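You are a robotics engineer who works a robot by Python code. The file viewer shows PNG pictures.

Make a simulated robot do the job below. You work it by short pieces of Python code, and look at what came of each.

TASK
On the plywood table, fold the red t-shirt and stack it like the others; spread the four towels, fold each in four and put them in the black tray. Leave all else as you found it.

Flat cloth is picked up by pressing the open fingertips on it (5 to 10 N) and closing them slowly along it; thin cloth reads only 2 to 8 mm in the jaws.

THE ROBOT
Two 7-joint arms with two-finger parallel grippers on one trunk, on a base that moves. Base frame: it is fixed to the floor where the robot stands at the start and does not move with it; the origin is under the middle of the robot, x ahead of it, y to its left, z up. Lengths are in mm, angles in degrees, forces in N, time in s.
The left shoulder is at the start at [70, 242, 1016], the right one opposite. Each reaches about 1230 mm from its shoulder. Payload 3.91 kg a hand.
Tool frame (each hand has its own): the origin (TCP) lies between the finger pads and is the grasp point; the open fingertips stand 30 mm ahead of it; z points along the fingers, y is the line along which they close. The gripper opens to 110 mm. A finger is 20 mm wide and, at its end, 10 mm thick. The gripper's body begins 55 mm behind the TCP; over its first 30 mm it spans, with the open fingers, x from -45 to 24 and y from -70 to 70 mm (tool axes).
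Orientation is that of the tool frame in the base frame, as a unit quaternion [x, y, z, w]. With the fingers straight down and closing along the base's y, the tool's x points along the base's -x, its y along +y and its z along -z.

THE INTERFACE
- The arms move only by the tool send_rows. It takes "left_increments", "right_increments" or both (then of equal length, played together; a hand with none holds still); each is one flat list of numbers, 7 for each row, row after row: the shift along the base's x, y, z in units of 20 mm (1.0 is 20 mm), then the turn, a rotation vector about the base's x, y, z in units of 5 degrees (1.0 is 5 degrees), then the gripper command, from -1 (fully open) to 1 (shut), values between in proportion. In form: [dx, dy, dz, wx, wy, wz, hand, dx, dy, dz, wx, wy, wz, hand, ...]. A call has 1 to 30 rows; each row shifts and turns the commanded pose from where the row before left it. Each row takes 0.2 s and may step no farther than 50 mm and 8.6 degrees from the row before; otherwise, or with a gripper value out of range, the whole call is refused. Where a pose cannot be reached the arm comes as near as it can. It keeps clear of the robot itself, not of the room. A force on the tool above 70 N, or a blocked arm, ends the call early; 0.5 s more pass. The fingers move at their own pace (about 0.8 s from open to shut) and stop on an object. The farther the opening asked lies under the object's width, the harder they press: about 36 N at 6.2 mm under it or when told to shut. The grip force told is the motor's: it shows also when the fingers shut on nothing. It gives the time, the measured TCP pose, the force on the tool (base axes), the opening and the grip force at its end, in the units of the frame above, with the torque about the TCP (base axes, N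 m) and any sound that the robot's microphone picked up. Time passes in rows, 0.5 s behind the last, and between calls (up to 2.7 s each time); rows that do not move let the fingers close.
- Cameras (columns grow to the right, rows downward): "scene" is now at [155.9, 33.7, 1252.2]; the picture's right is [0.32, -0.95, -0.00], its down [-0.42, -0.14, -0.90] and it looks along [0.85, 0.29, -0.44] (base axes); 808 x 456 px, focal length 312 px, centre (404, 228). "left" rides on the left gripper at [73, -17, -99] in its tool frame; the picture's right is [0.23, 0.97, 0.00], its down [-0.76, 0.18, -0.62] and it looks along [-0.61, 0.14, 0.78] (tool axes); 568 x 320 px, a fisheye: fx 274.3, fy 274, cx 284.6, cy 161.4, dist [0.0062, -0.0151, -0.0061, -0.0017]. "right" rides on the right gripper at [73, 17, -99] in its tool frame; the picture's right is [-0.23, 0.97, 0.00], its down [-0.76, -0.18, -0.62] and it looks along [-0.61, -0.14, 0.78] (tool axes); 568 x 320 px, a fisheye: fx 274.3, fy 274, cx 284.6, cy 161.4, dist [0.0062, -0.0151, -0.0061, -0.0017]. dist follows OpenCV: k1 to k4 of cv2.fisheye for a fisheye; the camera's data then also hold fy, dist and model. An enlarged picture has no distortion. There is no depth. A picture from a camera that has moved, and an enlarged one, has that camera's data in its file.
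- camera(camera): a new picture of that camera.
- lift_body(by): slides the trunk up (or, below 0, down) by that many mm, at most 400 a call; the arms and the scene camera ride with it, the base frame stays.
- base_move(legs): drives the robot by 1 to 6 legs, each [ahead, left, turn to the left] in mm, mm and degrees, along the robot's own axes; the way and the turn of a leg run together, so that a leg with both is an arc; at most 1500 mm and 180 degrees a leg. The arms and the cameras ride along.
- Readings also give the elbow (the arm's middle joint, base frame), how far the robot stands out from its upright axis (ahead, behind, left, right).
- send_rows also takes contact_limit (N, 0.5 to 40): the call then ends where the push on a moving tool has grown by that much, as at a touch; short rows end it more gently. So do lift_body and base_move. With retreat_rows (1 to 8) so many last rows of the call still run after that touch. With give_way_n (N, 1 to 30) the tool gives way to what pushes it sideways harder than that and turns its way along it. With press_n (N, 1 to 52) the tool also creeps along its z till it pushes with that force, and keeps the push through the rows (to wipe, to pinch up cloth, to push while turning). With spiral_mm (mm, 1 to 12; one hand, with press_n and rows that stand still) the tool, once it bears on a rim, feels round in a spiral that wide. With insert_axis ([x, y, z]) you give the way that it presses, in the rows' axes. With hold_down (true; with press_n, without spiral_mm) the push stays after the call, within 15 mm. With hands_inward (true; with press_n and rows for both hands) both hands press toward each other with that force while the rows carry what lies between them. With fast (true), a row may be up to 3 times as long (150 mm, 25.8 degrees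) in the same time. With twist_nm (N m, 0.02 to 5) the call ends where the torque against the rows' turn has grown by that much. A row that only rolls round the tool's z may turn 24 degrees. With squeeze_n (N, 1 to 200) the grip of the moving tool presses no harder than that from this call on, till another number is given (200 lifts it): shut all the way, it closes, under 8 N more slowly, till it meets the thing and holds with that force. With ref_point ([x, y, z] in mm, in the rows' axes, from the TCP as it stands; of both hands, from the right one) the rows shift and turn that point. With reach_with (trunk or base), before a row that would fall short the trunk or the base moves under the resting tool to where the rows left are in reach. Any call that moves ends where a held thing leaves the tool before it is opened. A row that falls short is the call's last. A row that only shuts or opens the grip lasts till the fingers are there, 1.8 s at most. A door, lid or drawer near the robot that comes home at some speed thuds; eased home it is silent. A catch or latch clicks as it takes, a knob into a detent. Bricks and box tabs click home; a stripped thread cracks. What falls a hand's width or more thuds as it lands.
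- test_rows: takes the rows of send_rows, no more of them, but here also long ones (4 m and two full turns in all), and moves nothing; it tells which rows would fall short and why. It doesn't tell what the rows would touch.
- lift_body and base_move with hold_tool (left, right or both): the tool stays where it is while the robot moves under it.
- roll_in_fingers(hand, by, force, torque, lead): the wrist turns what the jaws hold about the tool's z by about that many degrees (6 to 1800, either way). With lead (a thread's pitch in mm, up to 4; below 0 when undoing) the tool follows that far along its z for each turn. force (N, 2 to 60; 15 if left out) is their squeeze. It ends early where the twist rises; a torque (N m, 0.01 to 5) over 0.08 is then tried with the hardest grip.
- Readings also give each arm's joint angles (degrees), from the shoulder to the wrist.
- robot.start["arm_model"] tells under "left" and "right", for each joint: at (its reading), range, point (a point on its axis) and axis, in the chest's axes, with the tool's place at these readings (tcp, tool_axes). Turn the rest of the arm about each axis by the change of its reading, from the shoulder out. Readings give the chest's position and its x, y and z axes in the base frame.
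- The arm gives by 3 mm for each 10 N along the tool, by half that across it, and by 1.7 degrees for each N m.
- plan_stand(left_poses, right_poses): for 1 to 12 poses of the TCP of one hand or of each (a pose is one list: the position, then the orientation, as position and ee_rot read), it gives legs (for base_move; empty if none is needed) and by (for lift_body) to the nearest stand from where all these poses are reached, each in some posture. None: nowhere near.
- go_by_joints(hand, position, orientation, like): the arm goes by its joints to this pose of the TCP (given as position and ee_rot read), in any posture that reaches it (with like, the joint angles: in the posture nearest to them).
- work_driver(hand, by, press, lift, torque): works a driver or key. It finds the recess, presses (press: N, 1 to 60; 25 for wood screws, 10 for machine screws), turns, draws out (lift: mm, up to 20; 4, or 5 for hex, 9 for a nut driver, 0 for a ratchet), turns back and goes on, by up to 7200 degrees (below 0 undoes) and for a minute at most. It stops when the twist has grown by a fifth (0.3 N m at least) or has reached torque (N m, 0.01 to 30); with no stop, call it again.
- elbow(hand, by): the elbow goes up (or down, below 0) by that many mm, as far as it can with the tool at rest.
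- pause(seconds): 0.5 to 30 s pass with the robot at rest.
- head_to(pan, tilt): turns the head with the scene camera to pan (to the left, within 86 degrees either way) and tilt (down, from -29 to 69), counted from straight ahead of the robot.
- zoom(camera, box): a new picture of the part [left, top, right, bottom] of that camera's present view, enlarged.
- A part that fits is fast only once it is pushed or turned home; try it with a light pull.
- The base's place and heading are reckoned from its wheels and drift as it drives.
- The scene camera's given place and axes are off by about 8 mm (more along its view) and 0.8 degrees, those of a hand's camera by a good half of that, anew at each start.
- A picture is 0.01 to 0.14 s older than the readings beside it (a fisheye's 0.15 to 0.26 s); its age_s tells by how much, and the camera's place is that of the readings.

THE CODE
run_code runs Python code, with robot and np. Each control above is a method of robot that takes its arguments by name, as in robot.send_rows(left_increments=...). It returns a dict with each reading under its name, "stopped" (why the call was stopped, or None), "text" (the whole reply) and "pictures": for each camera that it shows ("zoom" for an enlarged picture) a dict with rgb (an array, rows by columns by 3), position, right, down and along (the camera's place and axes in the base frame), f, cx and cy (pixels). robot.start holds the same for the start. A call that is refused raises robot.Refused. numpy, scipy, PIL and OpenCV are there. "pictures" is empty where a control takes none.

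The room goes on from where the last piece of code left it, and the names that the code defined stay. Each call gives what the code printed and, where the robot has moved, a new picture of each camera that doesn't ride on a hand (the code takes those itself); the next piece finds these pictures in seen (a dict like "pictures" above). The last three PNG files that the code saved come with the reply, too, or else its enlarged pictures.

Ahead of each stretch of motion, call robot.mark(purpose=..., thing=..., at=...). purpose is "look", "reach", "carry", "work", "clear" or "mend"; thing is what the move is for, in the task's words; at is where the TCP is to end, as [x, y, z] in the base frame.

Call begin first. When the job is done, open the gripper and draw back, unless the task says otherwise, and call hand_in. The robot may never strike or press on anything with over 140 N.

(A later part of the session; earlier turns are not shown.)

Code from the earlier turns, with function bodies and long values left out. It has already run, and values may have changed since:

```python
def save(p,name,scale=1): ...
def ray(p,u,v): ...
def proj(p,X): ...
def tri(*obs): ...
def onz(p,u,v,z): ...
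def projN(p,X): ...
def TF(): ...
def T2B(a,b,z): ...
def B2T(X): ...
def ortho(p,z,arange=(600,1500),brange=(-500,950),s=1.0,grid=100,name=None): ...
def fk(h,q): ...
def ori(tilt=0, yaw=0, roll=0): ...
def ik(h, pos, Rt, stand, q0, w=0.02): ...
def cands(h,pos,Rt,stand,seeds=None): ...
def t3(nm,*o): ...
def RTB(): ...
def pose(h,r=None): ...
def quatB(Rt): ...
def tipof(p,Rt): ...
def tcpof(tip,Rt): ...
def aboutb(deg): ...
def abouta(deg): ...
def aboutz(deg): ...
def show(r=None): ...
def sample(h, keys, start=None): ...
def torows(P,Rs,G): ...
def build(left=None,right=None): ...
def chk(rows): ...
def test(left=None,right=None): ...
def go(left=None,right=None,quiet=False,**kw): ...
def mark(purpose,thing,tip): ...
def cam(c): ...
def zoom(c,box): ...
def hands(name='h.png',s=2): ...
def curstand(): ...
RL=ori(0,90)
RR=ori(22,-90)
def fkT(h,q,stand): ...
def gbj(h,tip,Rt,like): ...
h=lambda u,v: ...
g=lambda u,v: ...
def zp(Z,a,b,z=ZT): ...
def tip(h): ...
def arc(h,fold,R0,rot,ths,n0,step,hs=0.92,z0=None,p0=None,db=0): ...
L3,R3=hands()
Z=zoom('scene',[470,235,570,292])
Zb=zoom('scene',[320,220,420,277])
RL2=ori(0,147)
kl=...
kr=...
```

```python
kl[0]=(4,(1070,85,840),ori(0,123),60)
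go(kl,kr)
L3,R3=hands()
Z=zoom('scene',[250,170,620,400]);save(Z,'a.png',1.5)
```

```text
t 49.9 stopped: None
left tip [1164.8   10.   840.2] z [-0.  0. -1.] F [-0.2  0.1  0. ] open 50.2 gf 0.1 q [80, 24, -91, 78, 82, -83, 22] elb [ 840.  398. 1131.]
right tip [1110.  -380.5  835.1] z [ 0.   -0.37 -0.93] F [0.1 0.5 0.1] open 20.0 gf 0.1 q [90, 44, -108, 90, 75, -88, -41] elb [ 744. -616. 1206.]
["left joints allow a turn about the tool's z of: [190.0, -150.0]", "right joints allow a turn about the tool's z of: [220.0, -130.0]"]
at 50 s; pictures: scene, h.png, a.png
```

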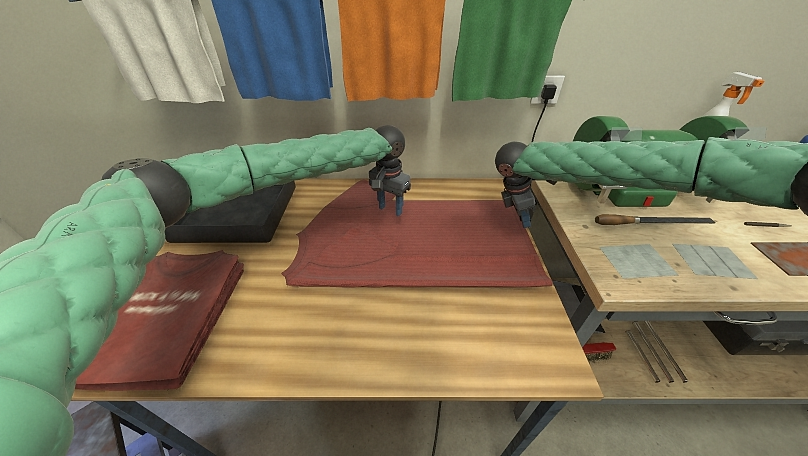

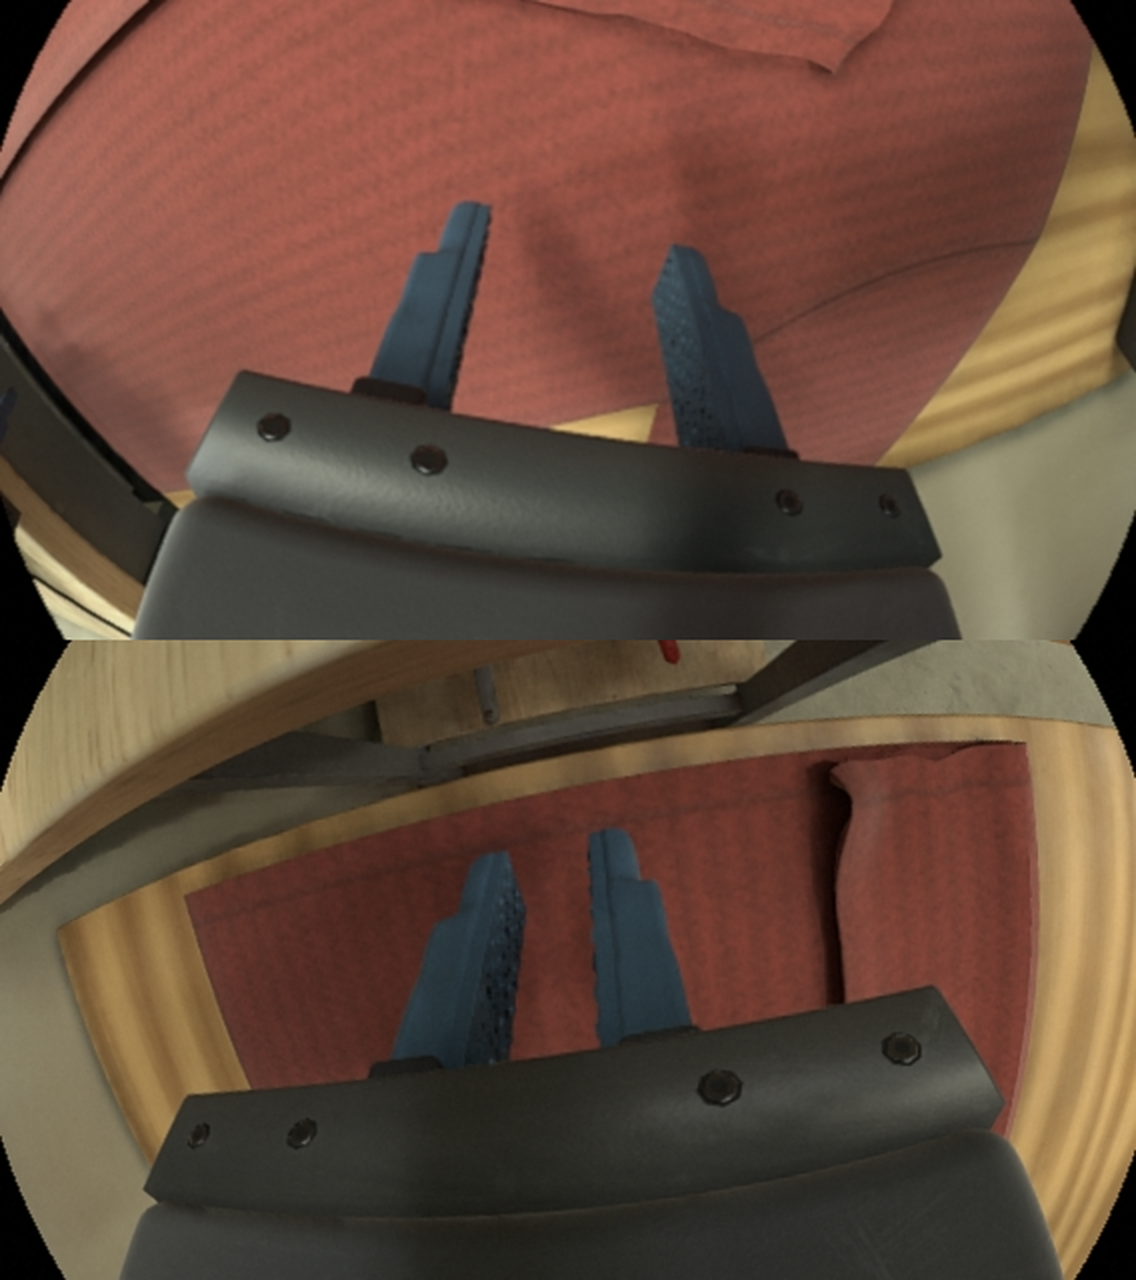

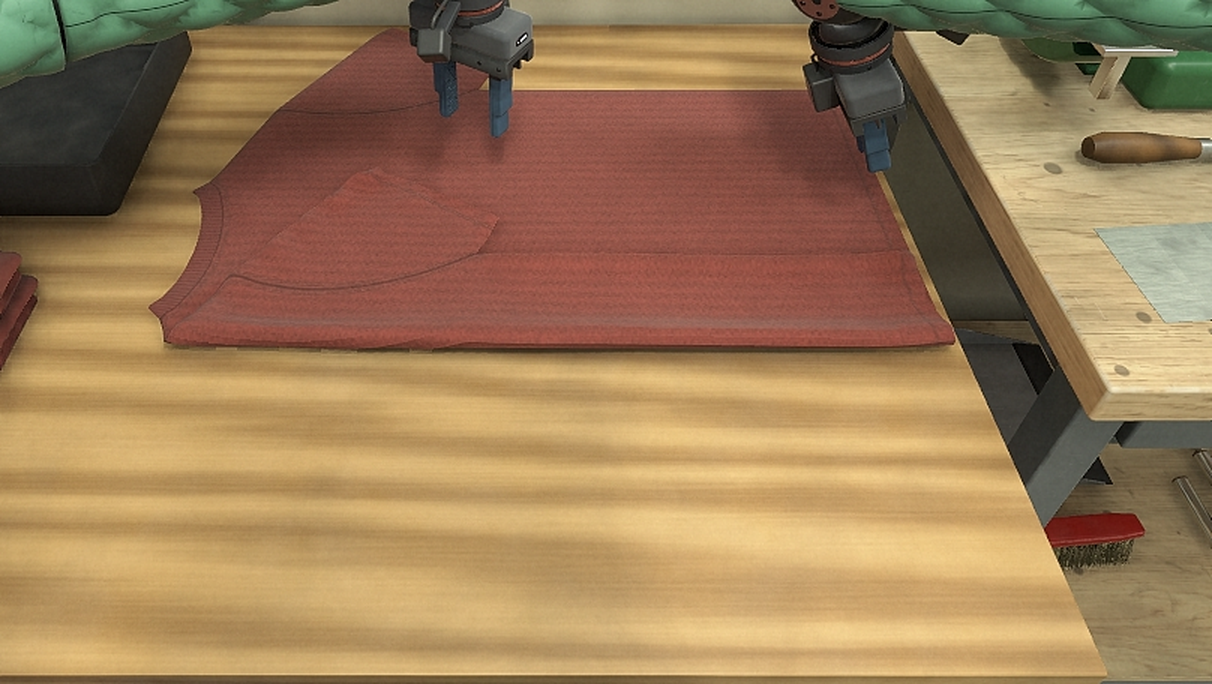

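```python
RL3=ori(-33,148)
mark('reach','red t-shirt, far sleeve and hem corner',(1382,95,820))
kl=[(4,(1290,50,835),ori(-20,148),44),(8,(1385,88,808),RL3,40),(10,(1392,87,797),RL3,40)]
kr=[(4,(1210,-386,830),RR,32),(8,(1274,-391,808),RR,32),(10,(1276,-393,794),RR,32)]
test(kl,kr);go(kl,kr)
L3,R3=hands()
ortho(L3,782,arange=(1250,1480),brange=(-60,240),s=2.5,grid=50,name='a.png')
ortho(R3,782,arange=(1180,1380),brange=(-450,-300),s=3,grid=50,name='b.png')
```

```text
left 10 rows, max step 34.1 max turn 5.0
right 10 rows, max step 28.6 max turn 0.1
every row is in reach
t 53.1 stopped: None
left tip [1392.7   86.7  796.6] z [ 0.46 -0.29 -0.84] F [-0.3  0.3 -0.2] open 41.1 gf 0.1 q [74, 20, -82, 50, 78, -48, -2] elb [ 836.  370. 1075.]
right tip [1275.6 -392.8  793.7] z [ 0.   -0.38 -0.92] F [0.3 0.4 0.4] open 32.0 gf 0.0 q [85, 28, -107, 56, 77, -82, -59] elb [ 821. -489. 1163.]
["left joints allow a turn about the tool's z of: [160.0, -180.0]", "right joints allow a turn about the tool's z of: [230.0, -110.0]"]
at 53 s; pictures: scene, h.png, a.png, b.png
```

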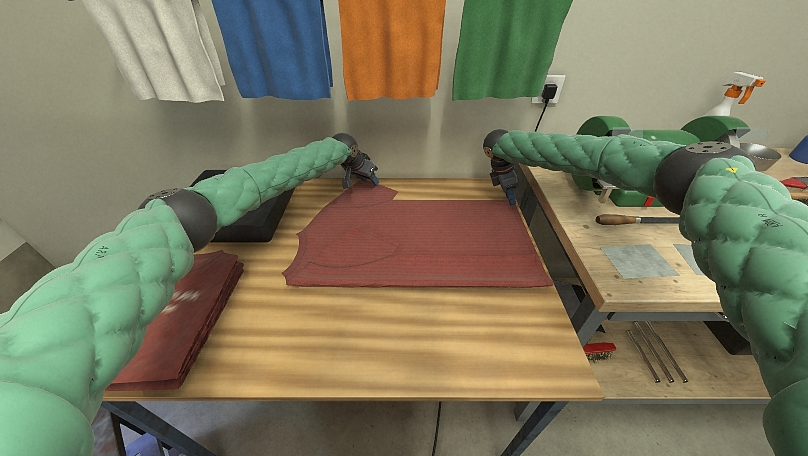

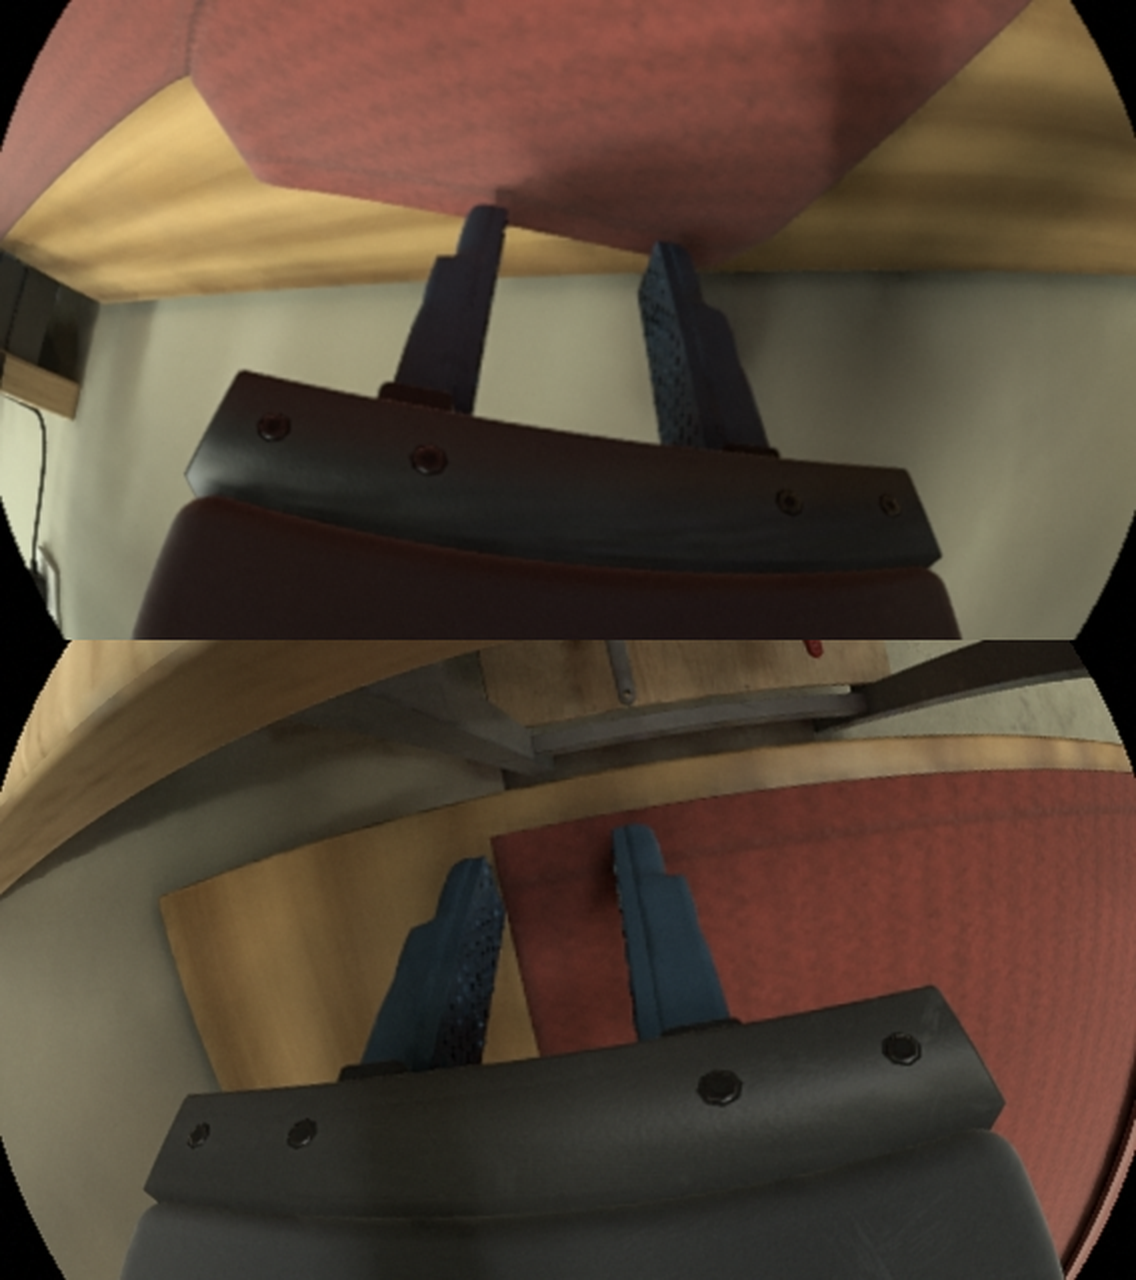

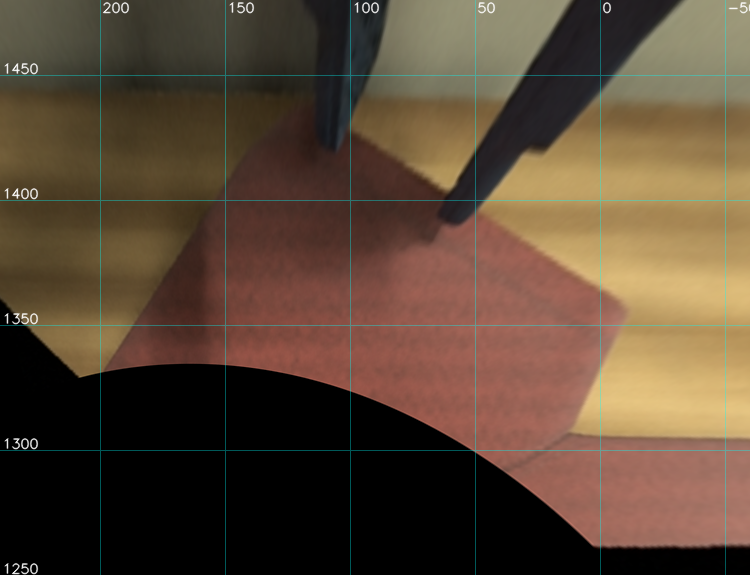

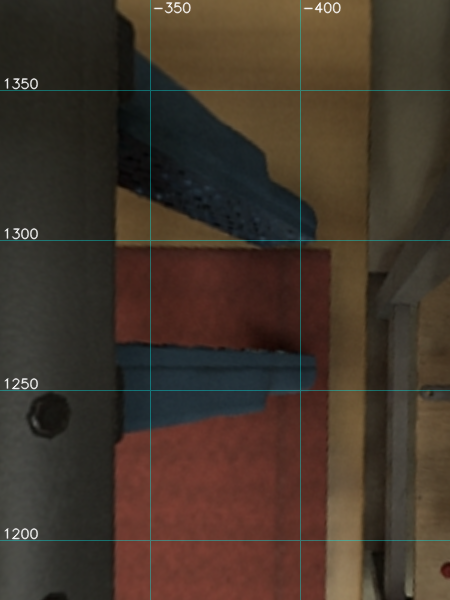

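```python
mark('work','red t-shirt, pinch the far side',(1386,92,812))
tl,tr=tip('left'),tip('right')
go(left=[(2,tl+[5,-3,-5]),(6,None)],right=[(2,tr+[-3,-1,-4]),(6,None)],press_n=7)
tl,tr=tip('left'),tip('right')
go(left=[(6,tl,None,0),(9,None)],right=[(6,tr+[-14,0,0],None,0),(9,None)],press_n=7)
L3,R3=hands()
```

```text
t 54.5 stopped: None
left tip [1401.    81.7  787.6] z [ 0.46 -0.29 -0.84] F [-2.2  1.1  6.9] open 40.3 gf 0.0 q [73, 18, -82, 47, 79, -47, -4] elb [ 840.  352. 1070.]
right tip [1272.7 -396.1  785.9] z [ 0.   -0.38 -0.93] F [0.1 2.3 7.7] open 32.0 gf 0.1 q [84, 28, -107, 55, 77, -82, -59] elb [ 820. -489. 1157.]
["left joints allow a turn about the tool's z of: [160.0, -180.0]", "right joints allow a turn about the tool's z of: [230.0, -110.0]"]
t 56.9 stopped: None
left tip [1402.1   80.8  787.6] z [ 0.46 -0.29 -0.84] F [-0.  -0.4  8. ] open 3.1 gf 35.8 q [73, 18, -82, 46, 79, -47, -5] elb [ 840.  351. 1069.]
right tip [1258.9 -396.8  786.2] z [ 0.   -0.38 -0.92] F [1.8 1.  7. ] open 3.9 gf 35.7 q [85, 30, -107, 59, 76, -82, -56] elb [ 813. -505. 1160.]
["left joints allow a turn about the tool's z of: [160.0, -180.0]", "right joints allow a turn about the tool's z of: [230.0, -110.0]"]
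at 57 s; pictures: scene, h.png
```

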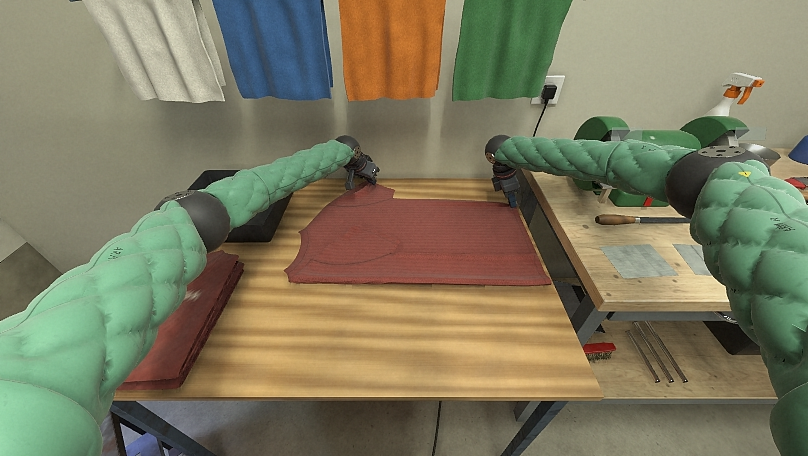

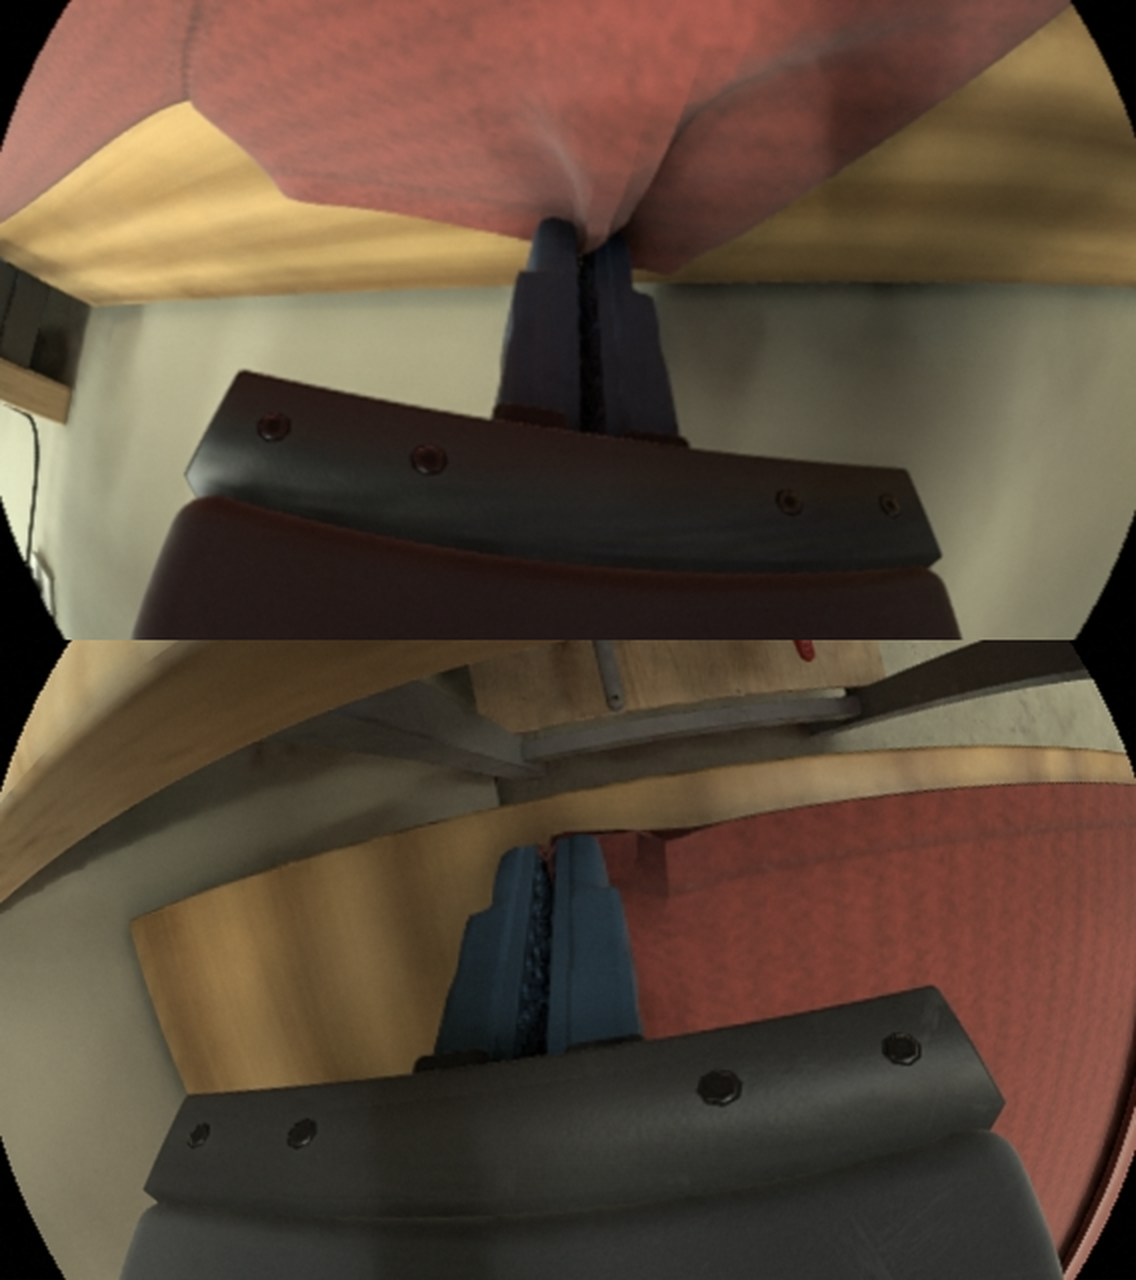

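```python
mark('work','red t-shirt, fold the far side in',(1000,84,835))
kl=[(3,(1372,82,830),ori(-37,153)),(6,(1322,83,890),ori(-40,161)),(9,(1255,84,950),ori(-42,171)),(12,(1185,84,968),ori(-42,183)),(15,(1115,84,945),ori(-42,194)),(18,(1052,84,885),ori(-42,204)),(21,(1016,84,818),ori(-42,210))]
kr=[(3,(1250,-396,806),aboutb(5)@RR),(6,(1234,-396,828),aboutb(11)@RR),(9,(1210,-396,847),aboutb(17)@RR),(12,(1182,-396,854),aboutb(23)@RR),(15,(1153,-396,847),aboutb(29)@RR),(18,(1127,-396,830),aboutb(35)@RR),(21,(1112,-396,808),aboutb(40)@RR)]
test(kl,kr);go(kl,kr)
L3,R3=hands()
Z=zoom('scene',[250,170,620,400]);save(Z,'a.png',1.5)
ortho(Z,778,arange=(850,1300),brange=(-480,380),s=1.4,grid=50,name='b.png')
```

```text
left 21 rows, max step 32.3 max turn 4.0
right 21 rows, max step 11.9 max turn 2.0
every row is in reach
t 62.3 stopped: None
left tip [1015.6   83.6  815. ] z [ 0.57  0.34 -0.75] F [-0.1  0.   0.2] open 2.9 gf 36.1 q [66, 35, -89, 114, 28, -101, 108] elb [ 763.  497. 1030.]
right tip [1111.6 -396.4  803.9] z [ 0.59 -0.36 -0.72] F [1.  1.  0.6] open 3.4 gf 35.8 q [85, 52, -111, 106, 32, -72, -9] elb [ 684. -672. 1171.]
["left joints allow a turn about the tool's z of: [310.0, -130.0]", "right joints allow a turn about the tool's z of: [270.0, -180.0]"]
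at 62 s; pictures: scene, h.png, a.png, b.png
```

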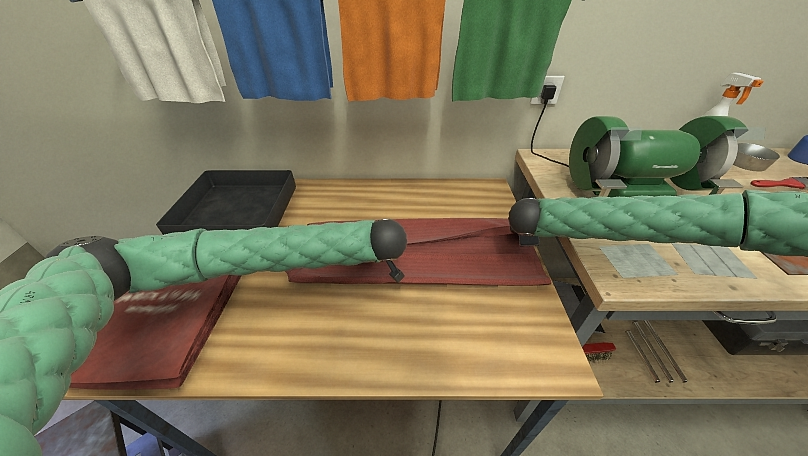

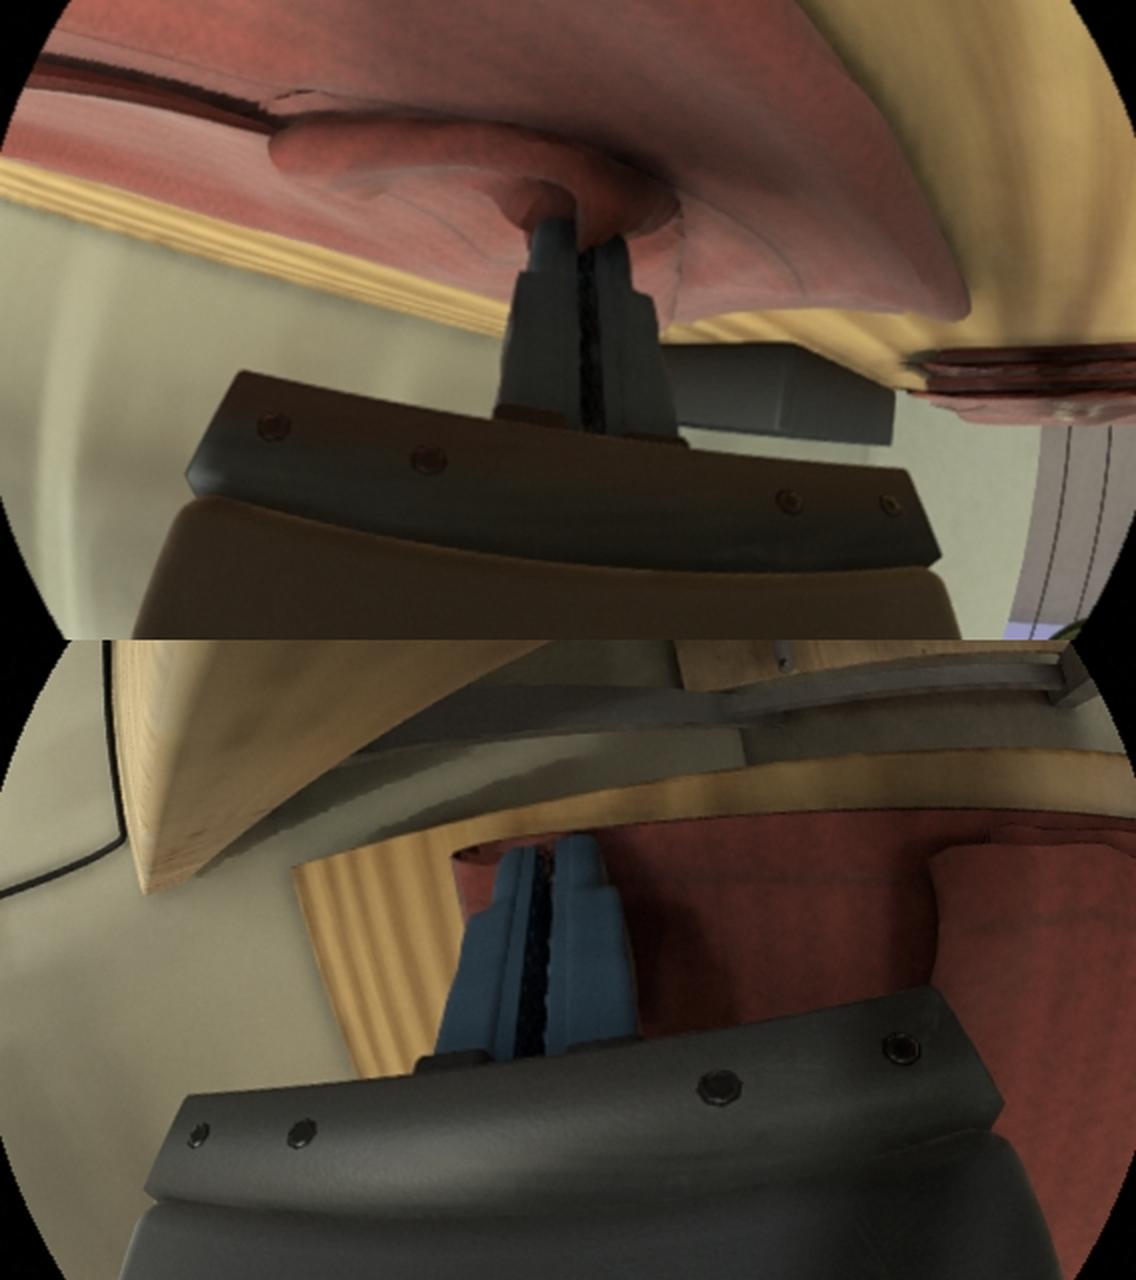

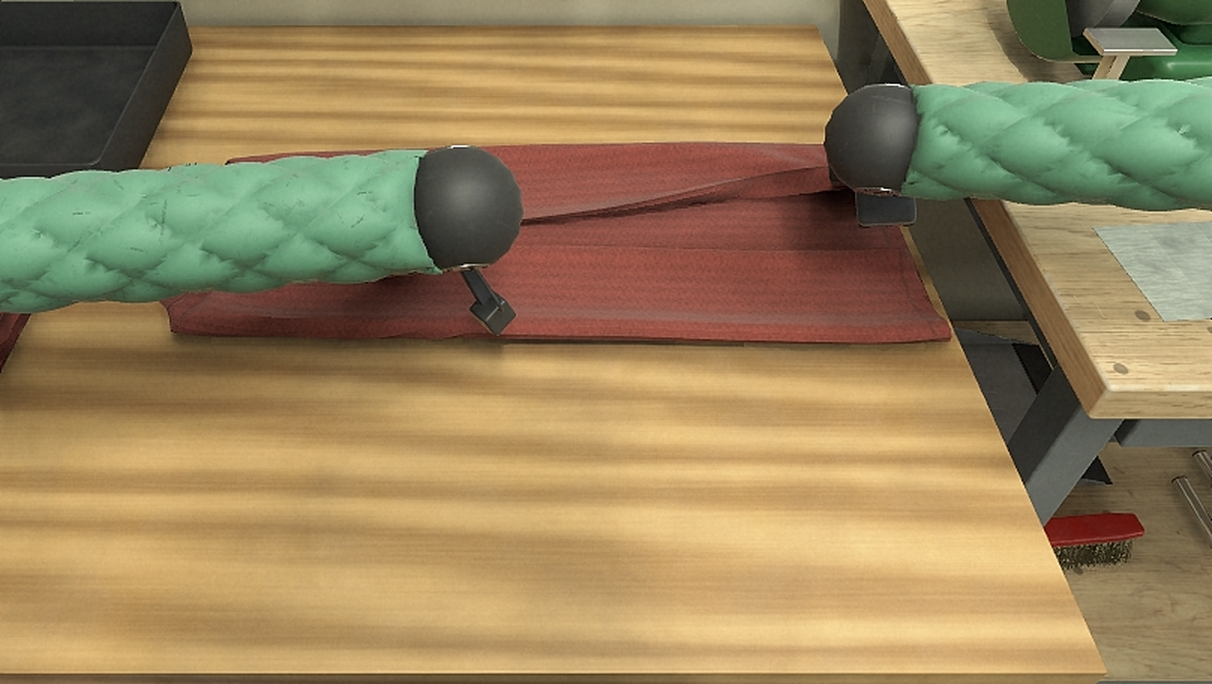

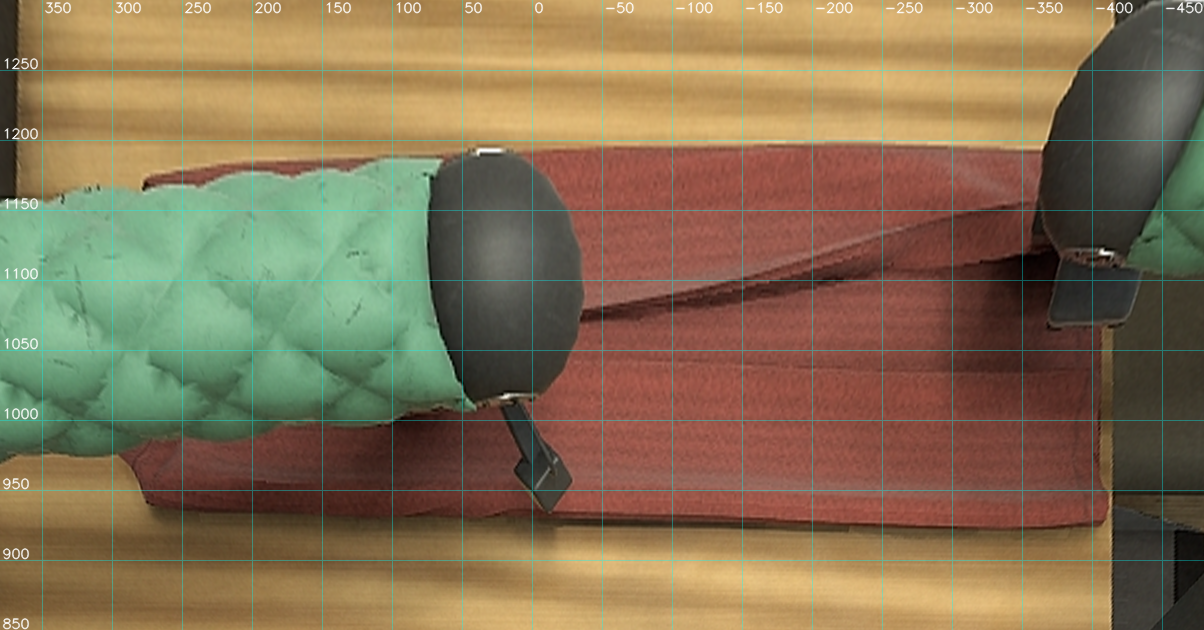

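```python
mark('mend','red t-shirt, ease the far fold at the shoulder',(1025,88,835))
kl=[(3,(1085,92,895),ori(-40,203)),(6,(1150,98,935),ori(-38,196)),(9,(1095,100,895),ori(-40,203)),(12,(1040,100,815),ori(-42,210))]
go(kl)
L3,R3=hands()
Z=zoom('scene',[250,170,620,400])
ortho(Z,778,arange=(850,1300),brange=(-480,380),s=1.4,grid=50,name='b.png')
```

```text
t 65.2 stopped: None
left tip [1040.4  100.4  815.1] z [ 0.58  0.33 -0.74] F [-0.2 -0.5  0.4] open 2.9 gf 36.0 q [67, 36, -89, 112, 27, -98, 106] elb [ 761.  506. 1040.]
right tip [1111.8 -396.   804.4] z [ 0.6  -0.37 -0.71] F [0.7 1.4 0.7] open 3.4 gf 36.0 q [85, 52, -111, 106, 32, -72, -9] elb [ 686. -671. 1171.]
["left joints allow a turn about the tool's z of: [310.0, -130.0]"]
at 65 s; pictures: scene, h.png, b.png
```

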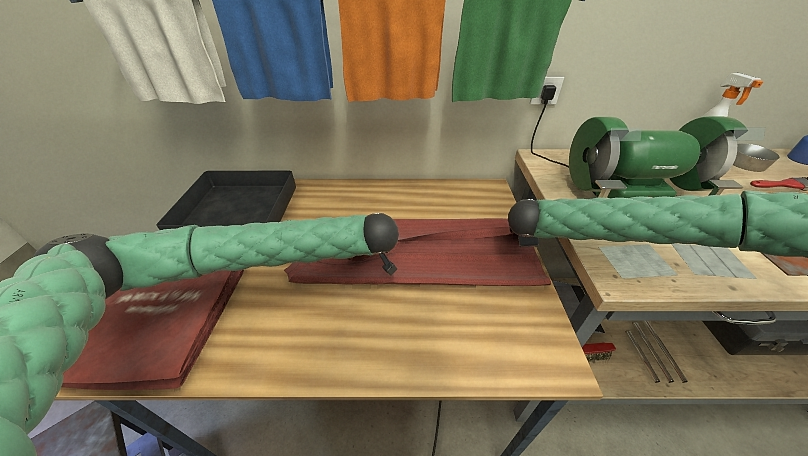

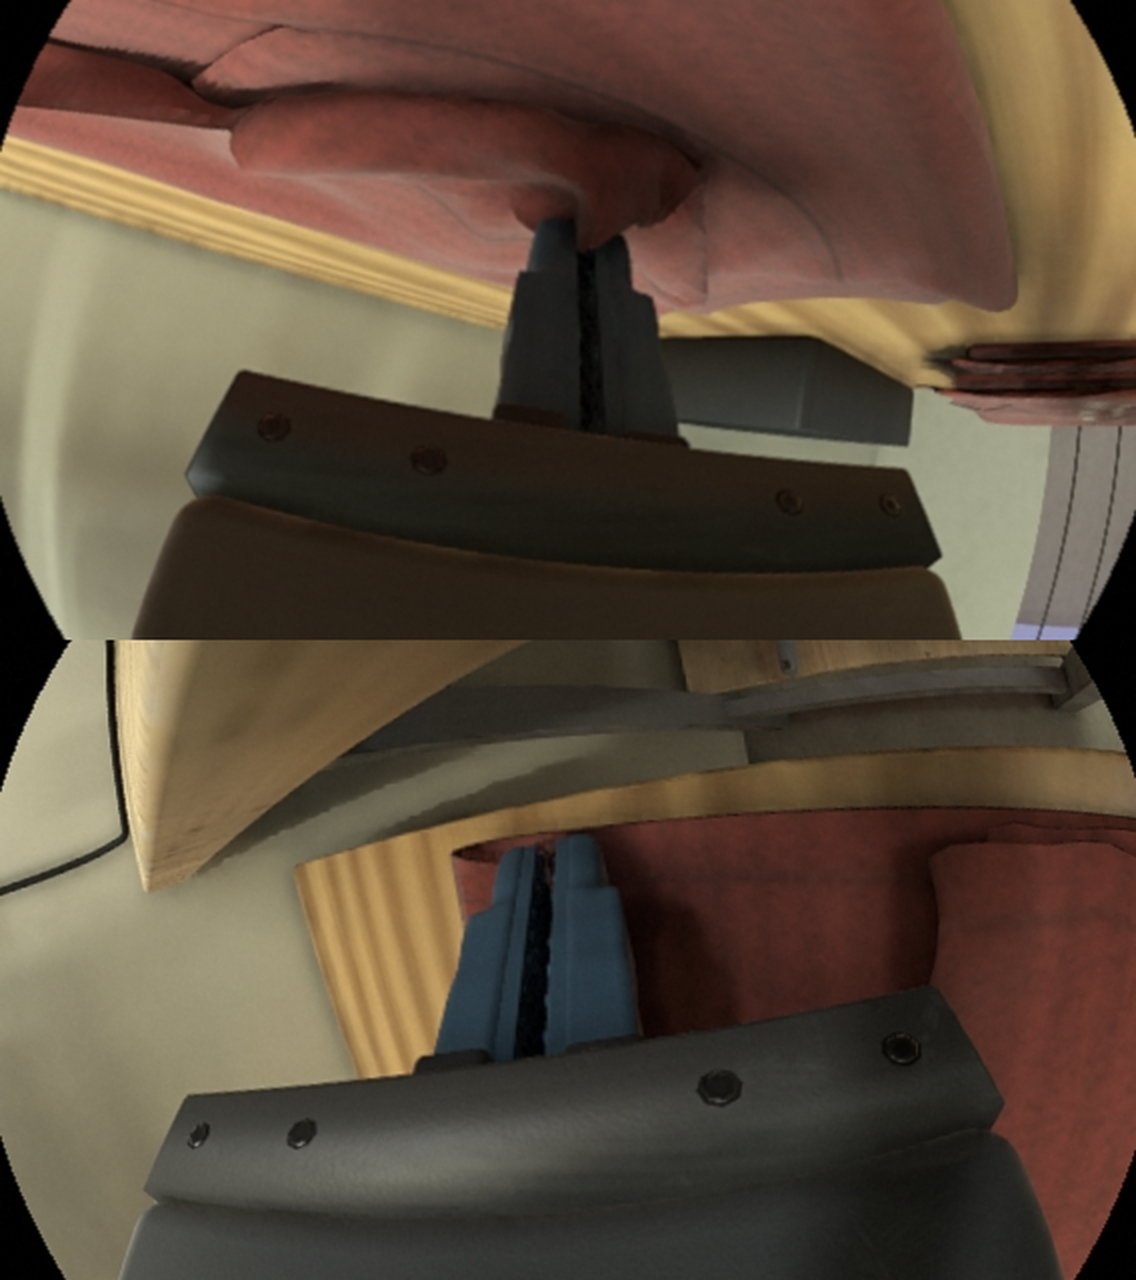

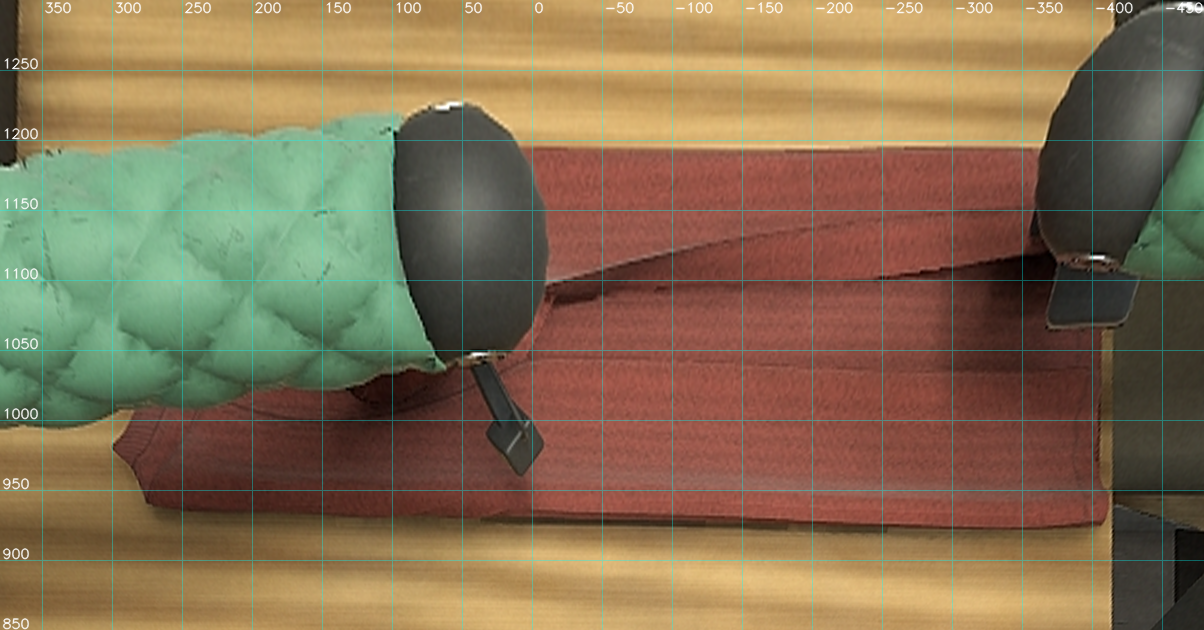

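```python
mark('clear','red t-shirt, far side',(1060,100,870))
kl=[(2,(1036,98,815),None,34),(7,(1062,108,842),ori(-10,210),60)]
kr=[(2,(1106,-396,808),aboutb(36)@RR,18),(7,(1120,-385,838),aboutb(0)@RR,20)]
go(kl,kr)
L3,R3=hands()
Z=zoom('scene',[250,170,620,400]);save(Z,'a.png',1.5)
```

```text
t 67.3 stopped: None
left tip [1062.   108.3  841.9] z [ 0.15  0.08 -0.98] F [-0.3  0.3  0.4] open 60.3 gf 0.1 q [67, 38, -76, 103, 62, -93, 92] elb [ 757.  518. 1051.]
right tip [1120.7 -384.6  838. ] z [-0.   -0.37 -0.93] F [0.4 0.2 0.2] open 18.5 gf 0.0 q [91, 43, -109, 89, 75, -87, -42] elb [ 747. -611. 1210.]
["left joints allow a turn about the tool's z of: [270.0, -100.0]", "right joints allow a turn about the tool's z of: [220.0, -130.0]"]
at 67 s; pictures: scene, h.png, a.png
```

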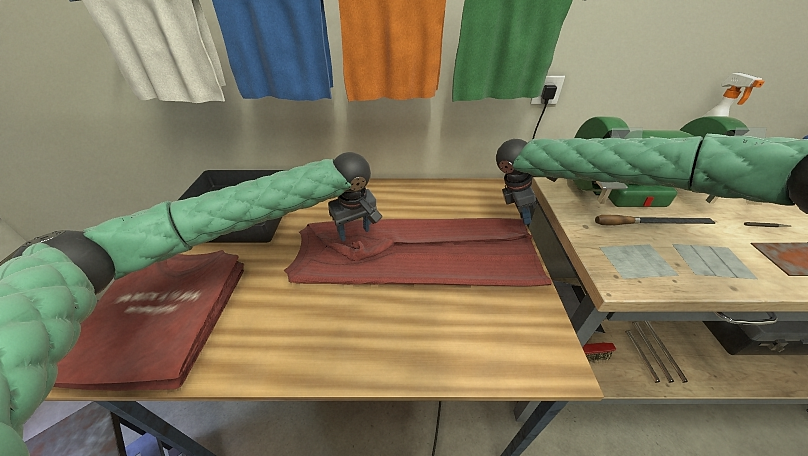

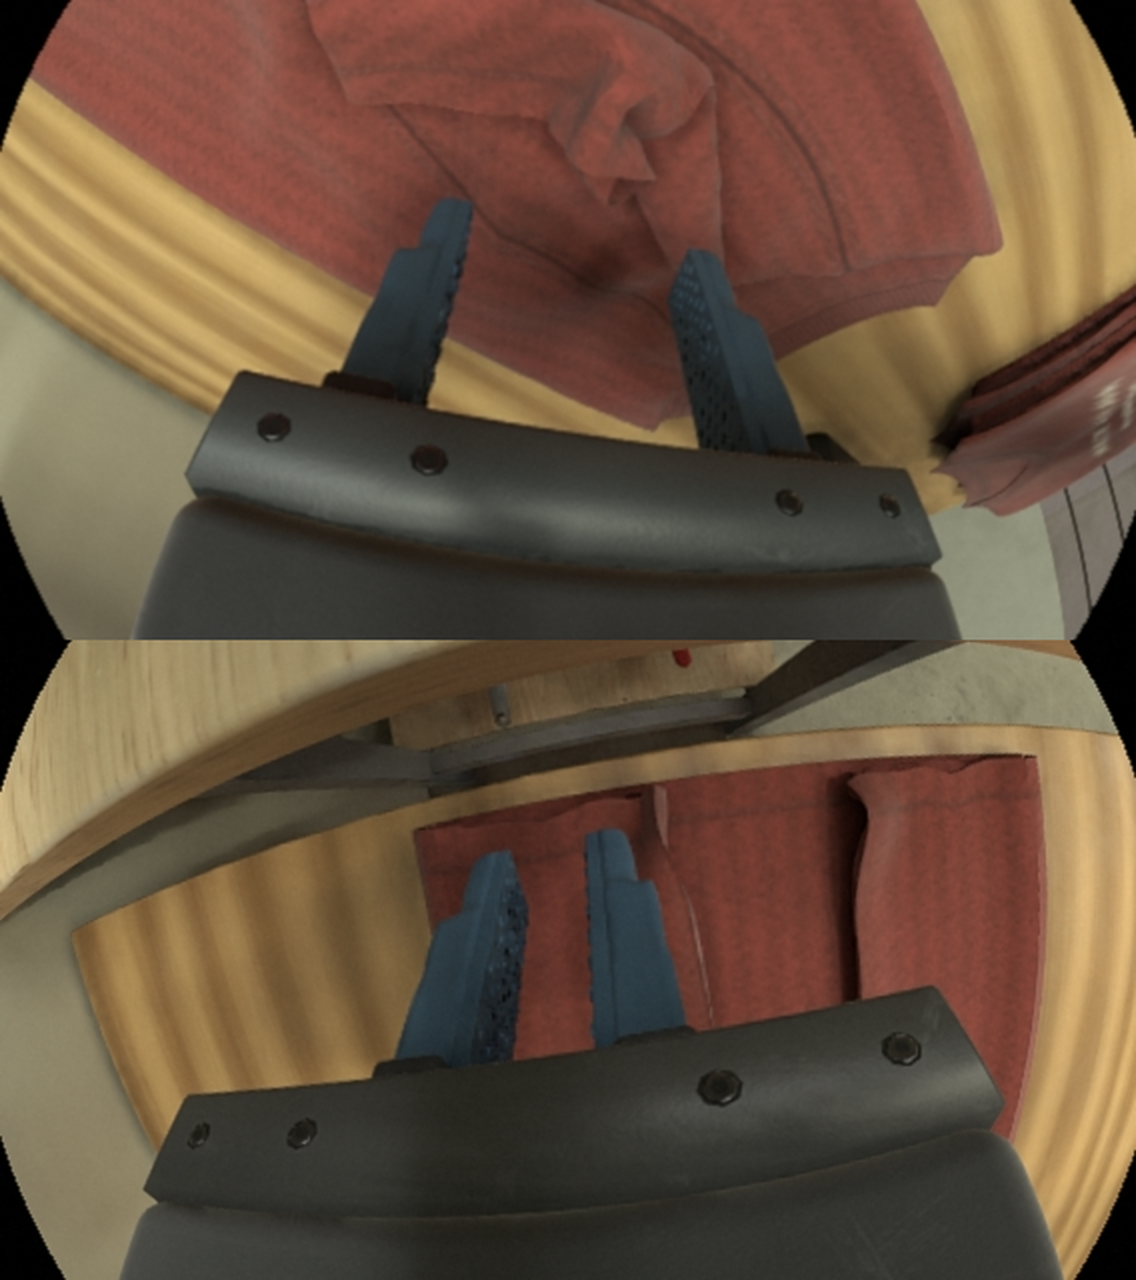

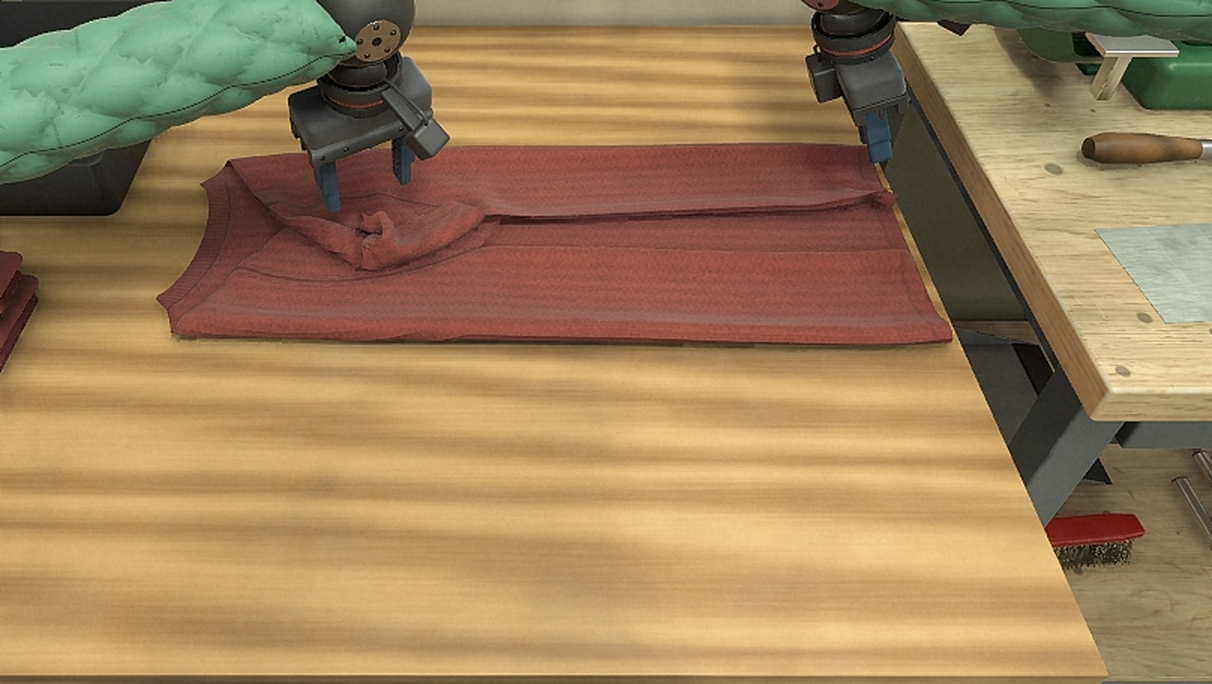

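```python
ortho(L3,794,arange=(900,1230),brange=(-60,330),s=2.5,grid=50,name='a.png')
ortho(R3,788,arange=(900,1230),brange=(-450,-280),s=3,grid=50,name='b.png')
Z=zoom('scene',[300,205,410,267]);Zb=zoom('scene',[450,205,560,267]);save({'rgb':np.vstack([Z['rgb'],Zb['rgb']])},'c.png',1.3)
```

```text
at 67 s; pictures: a.png, b.png, c.png
```

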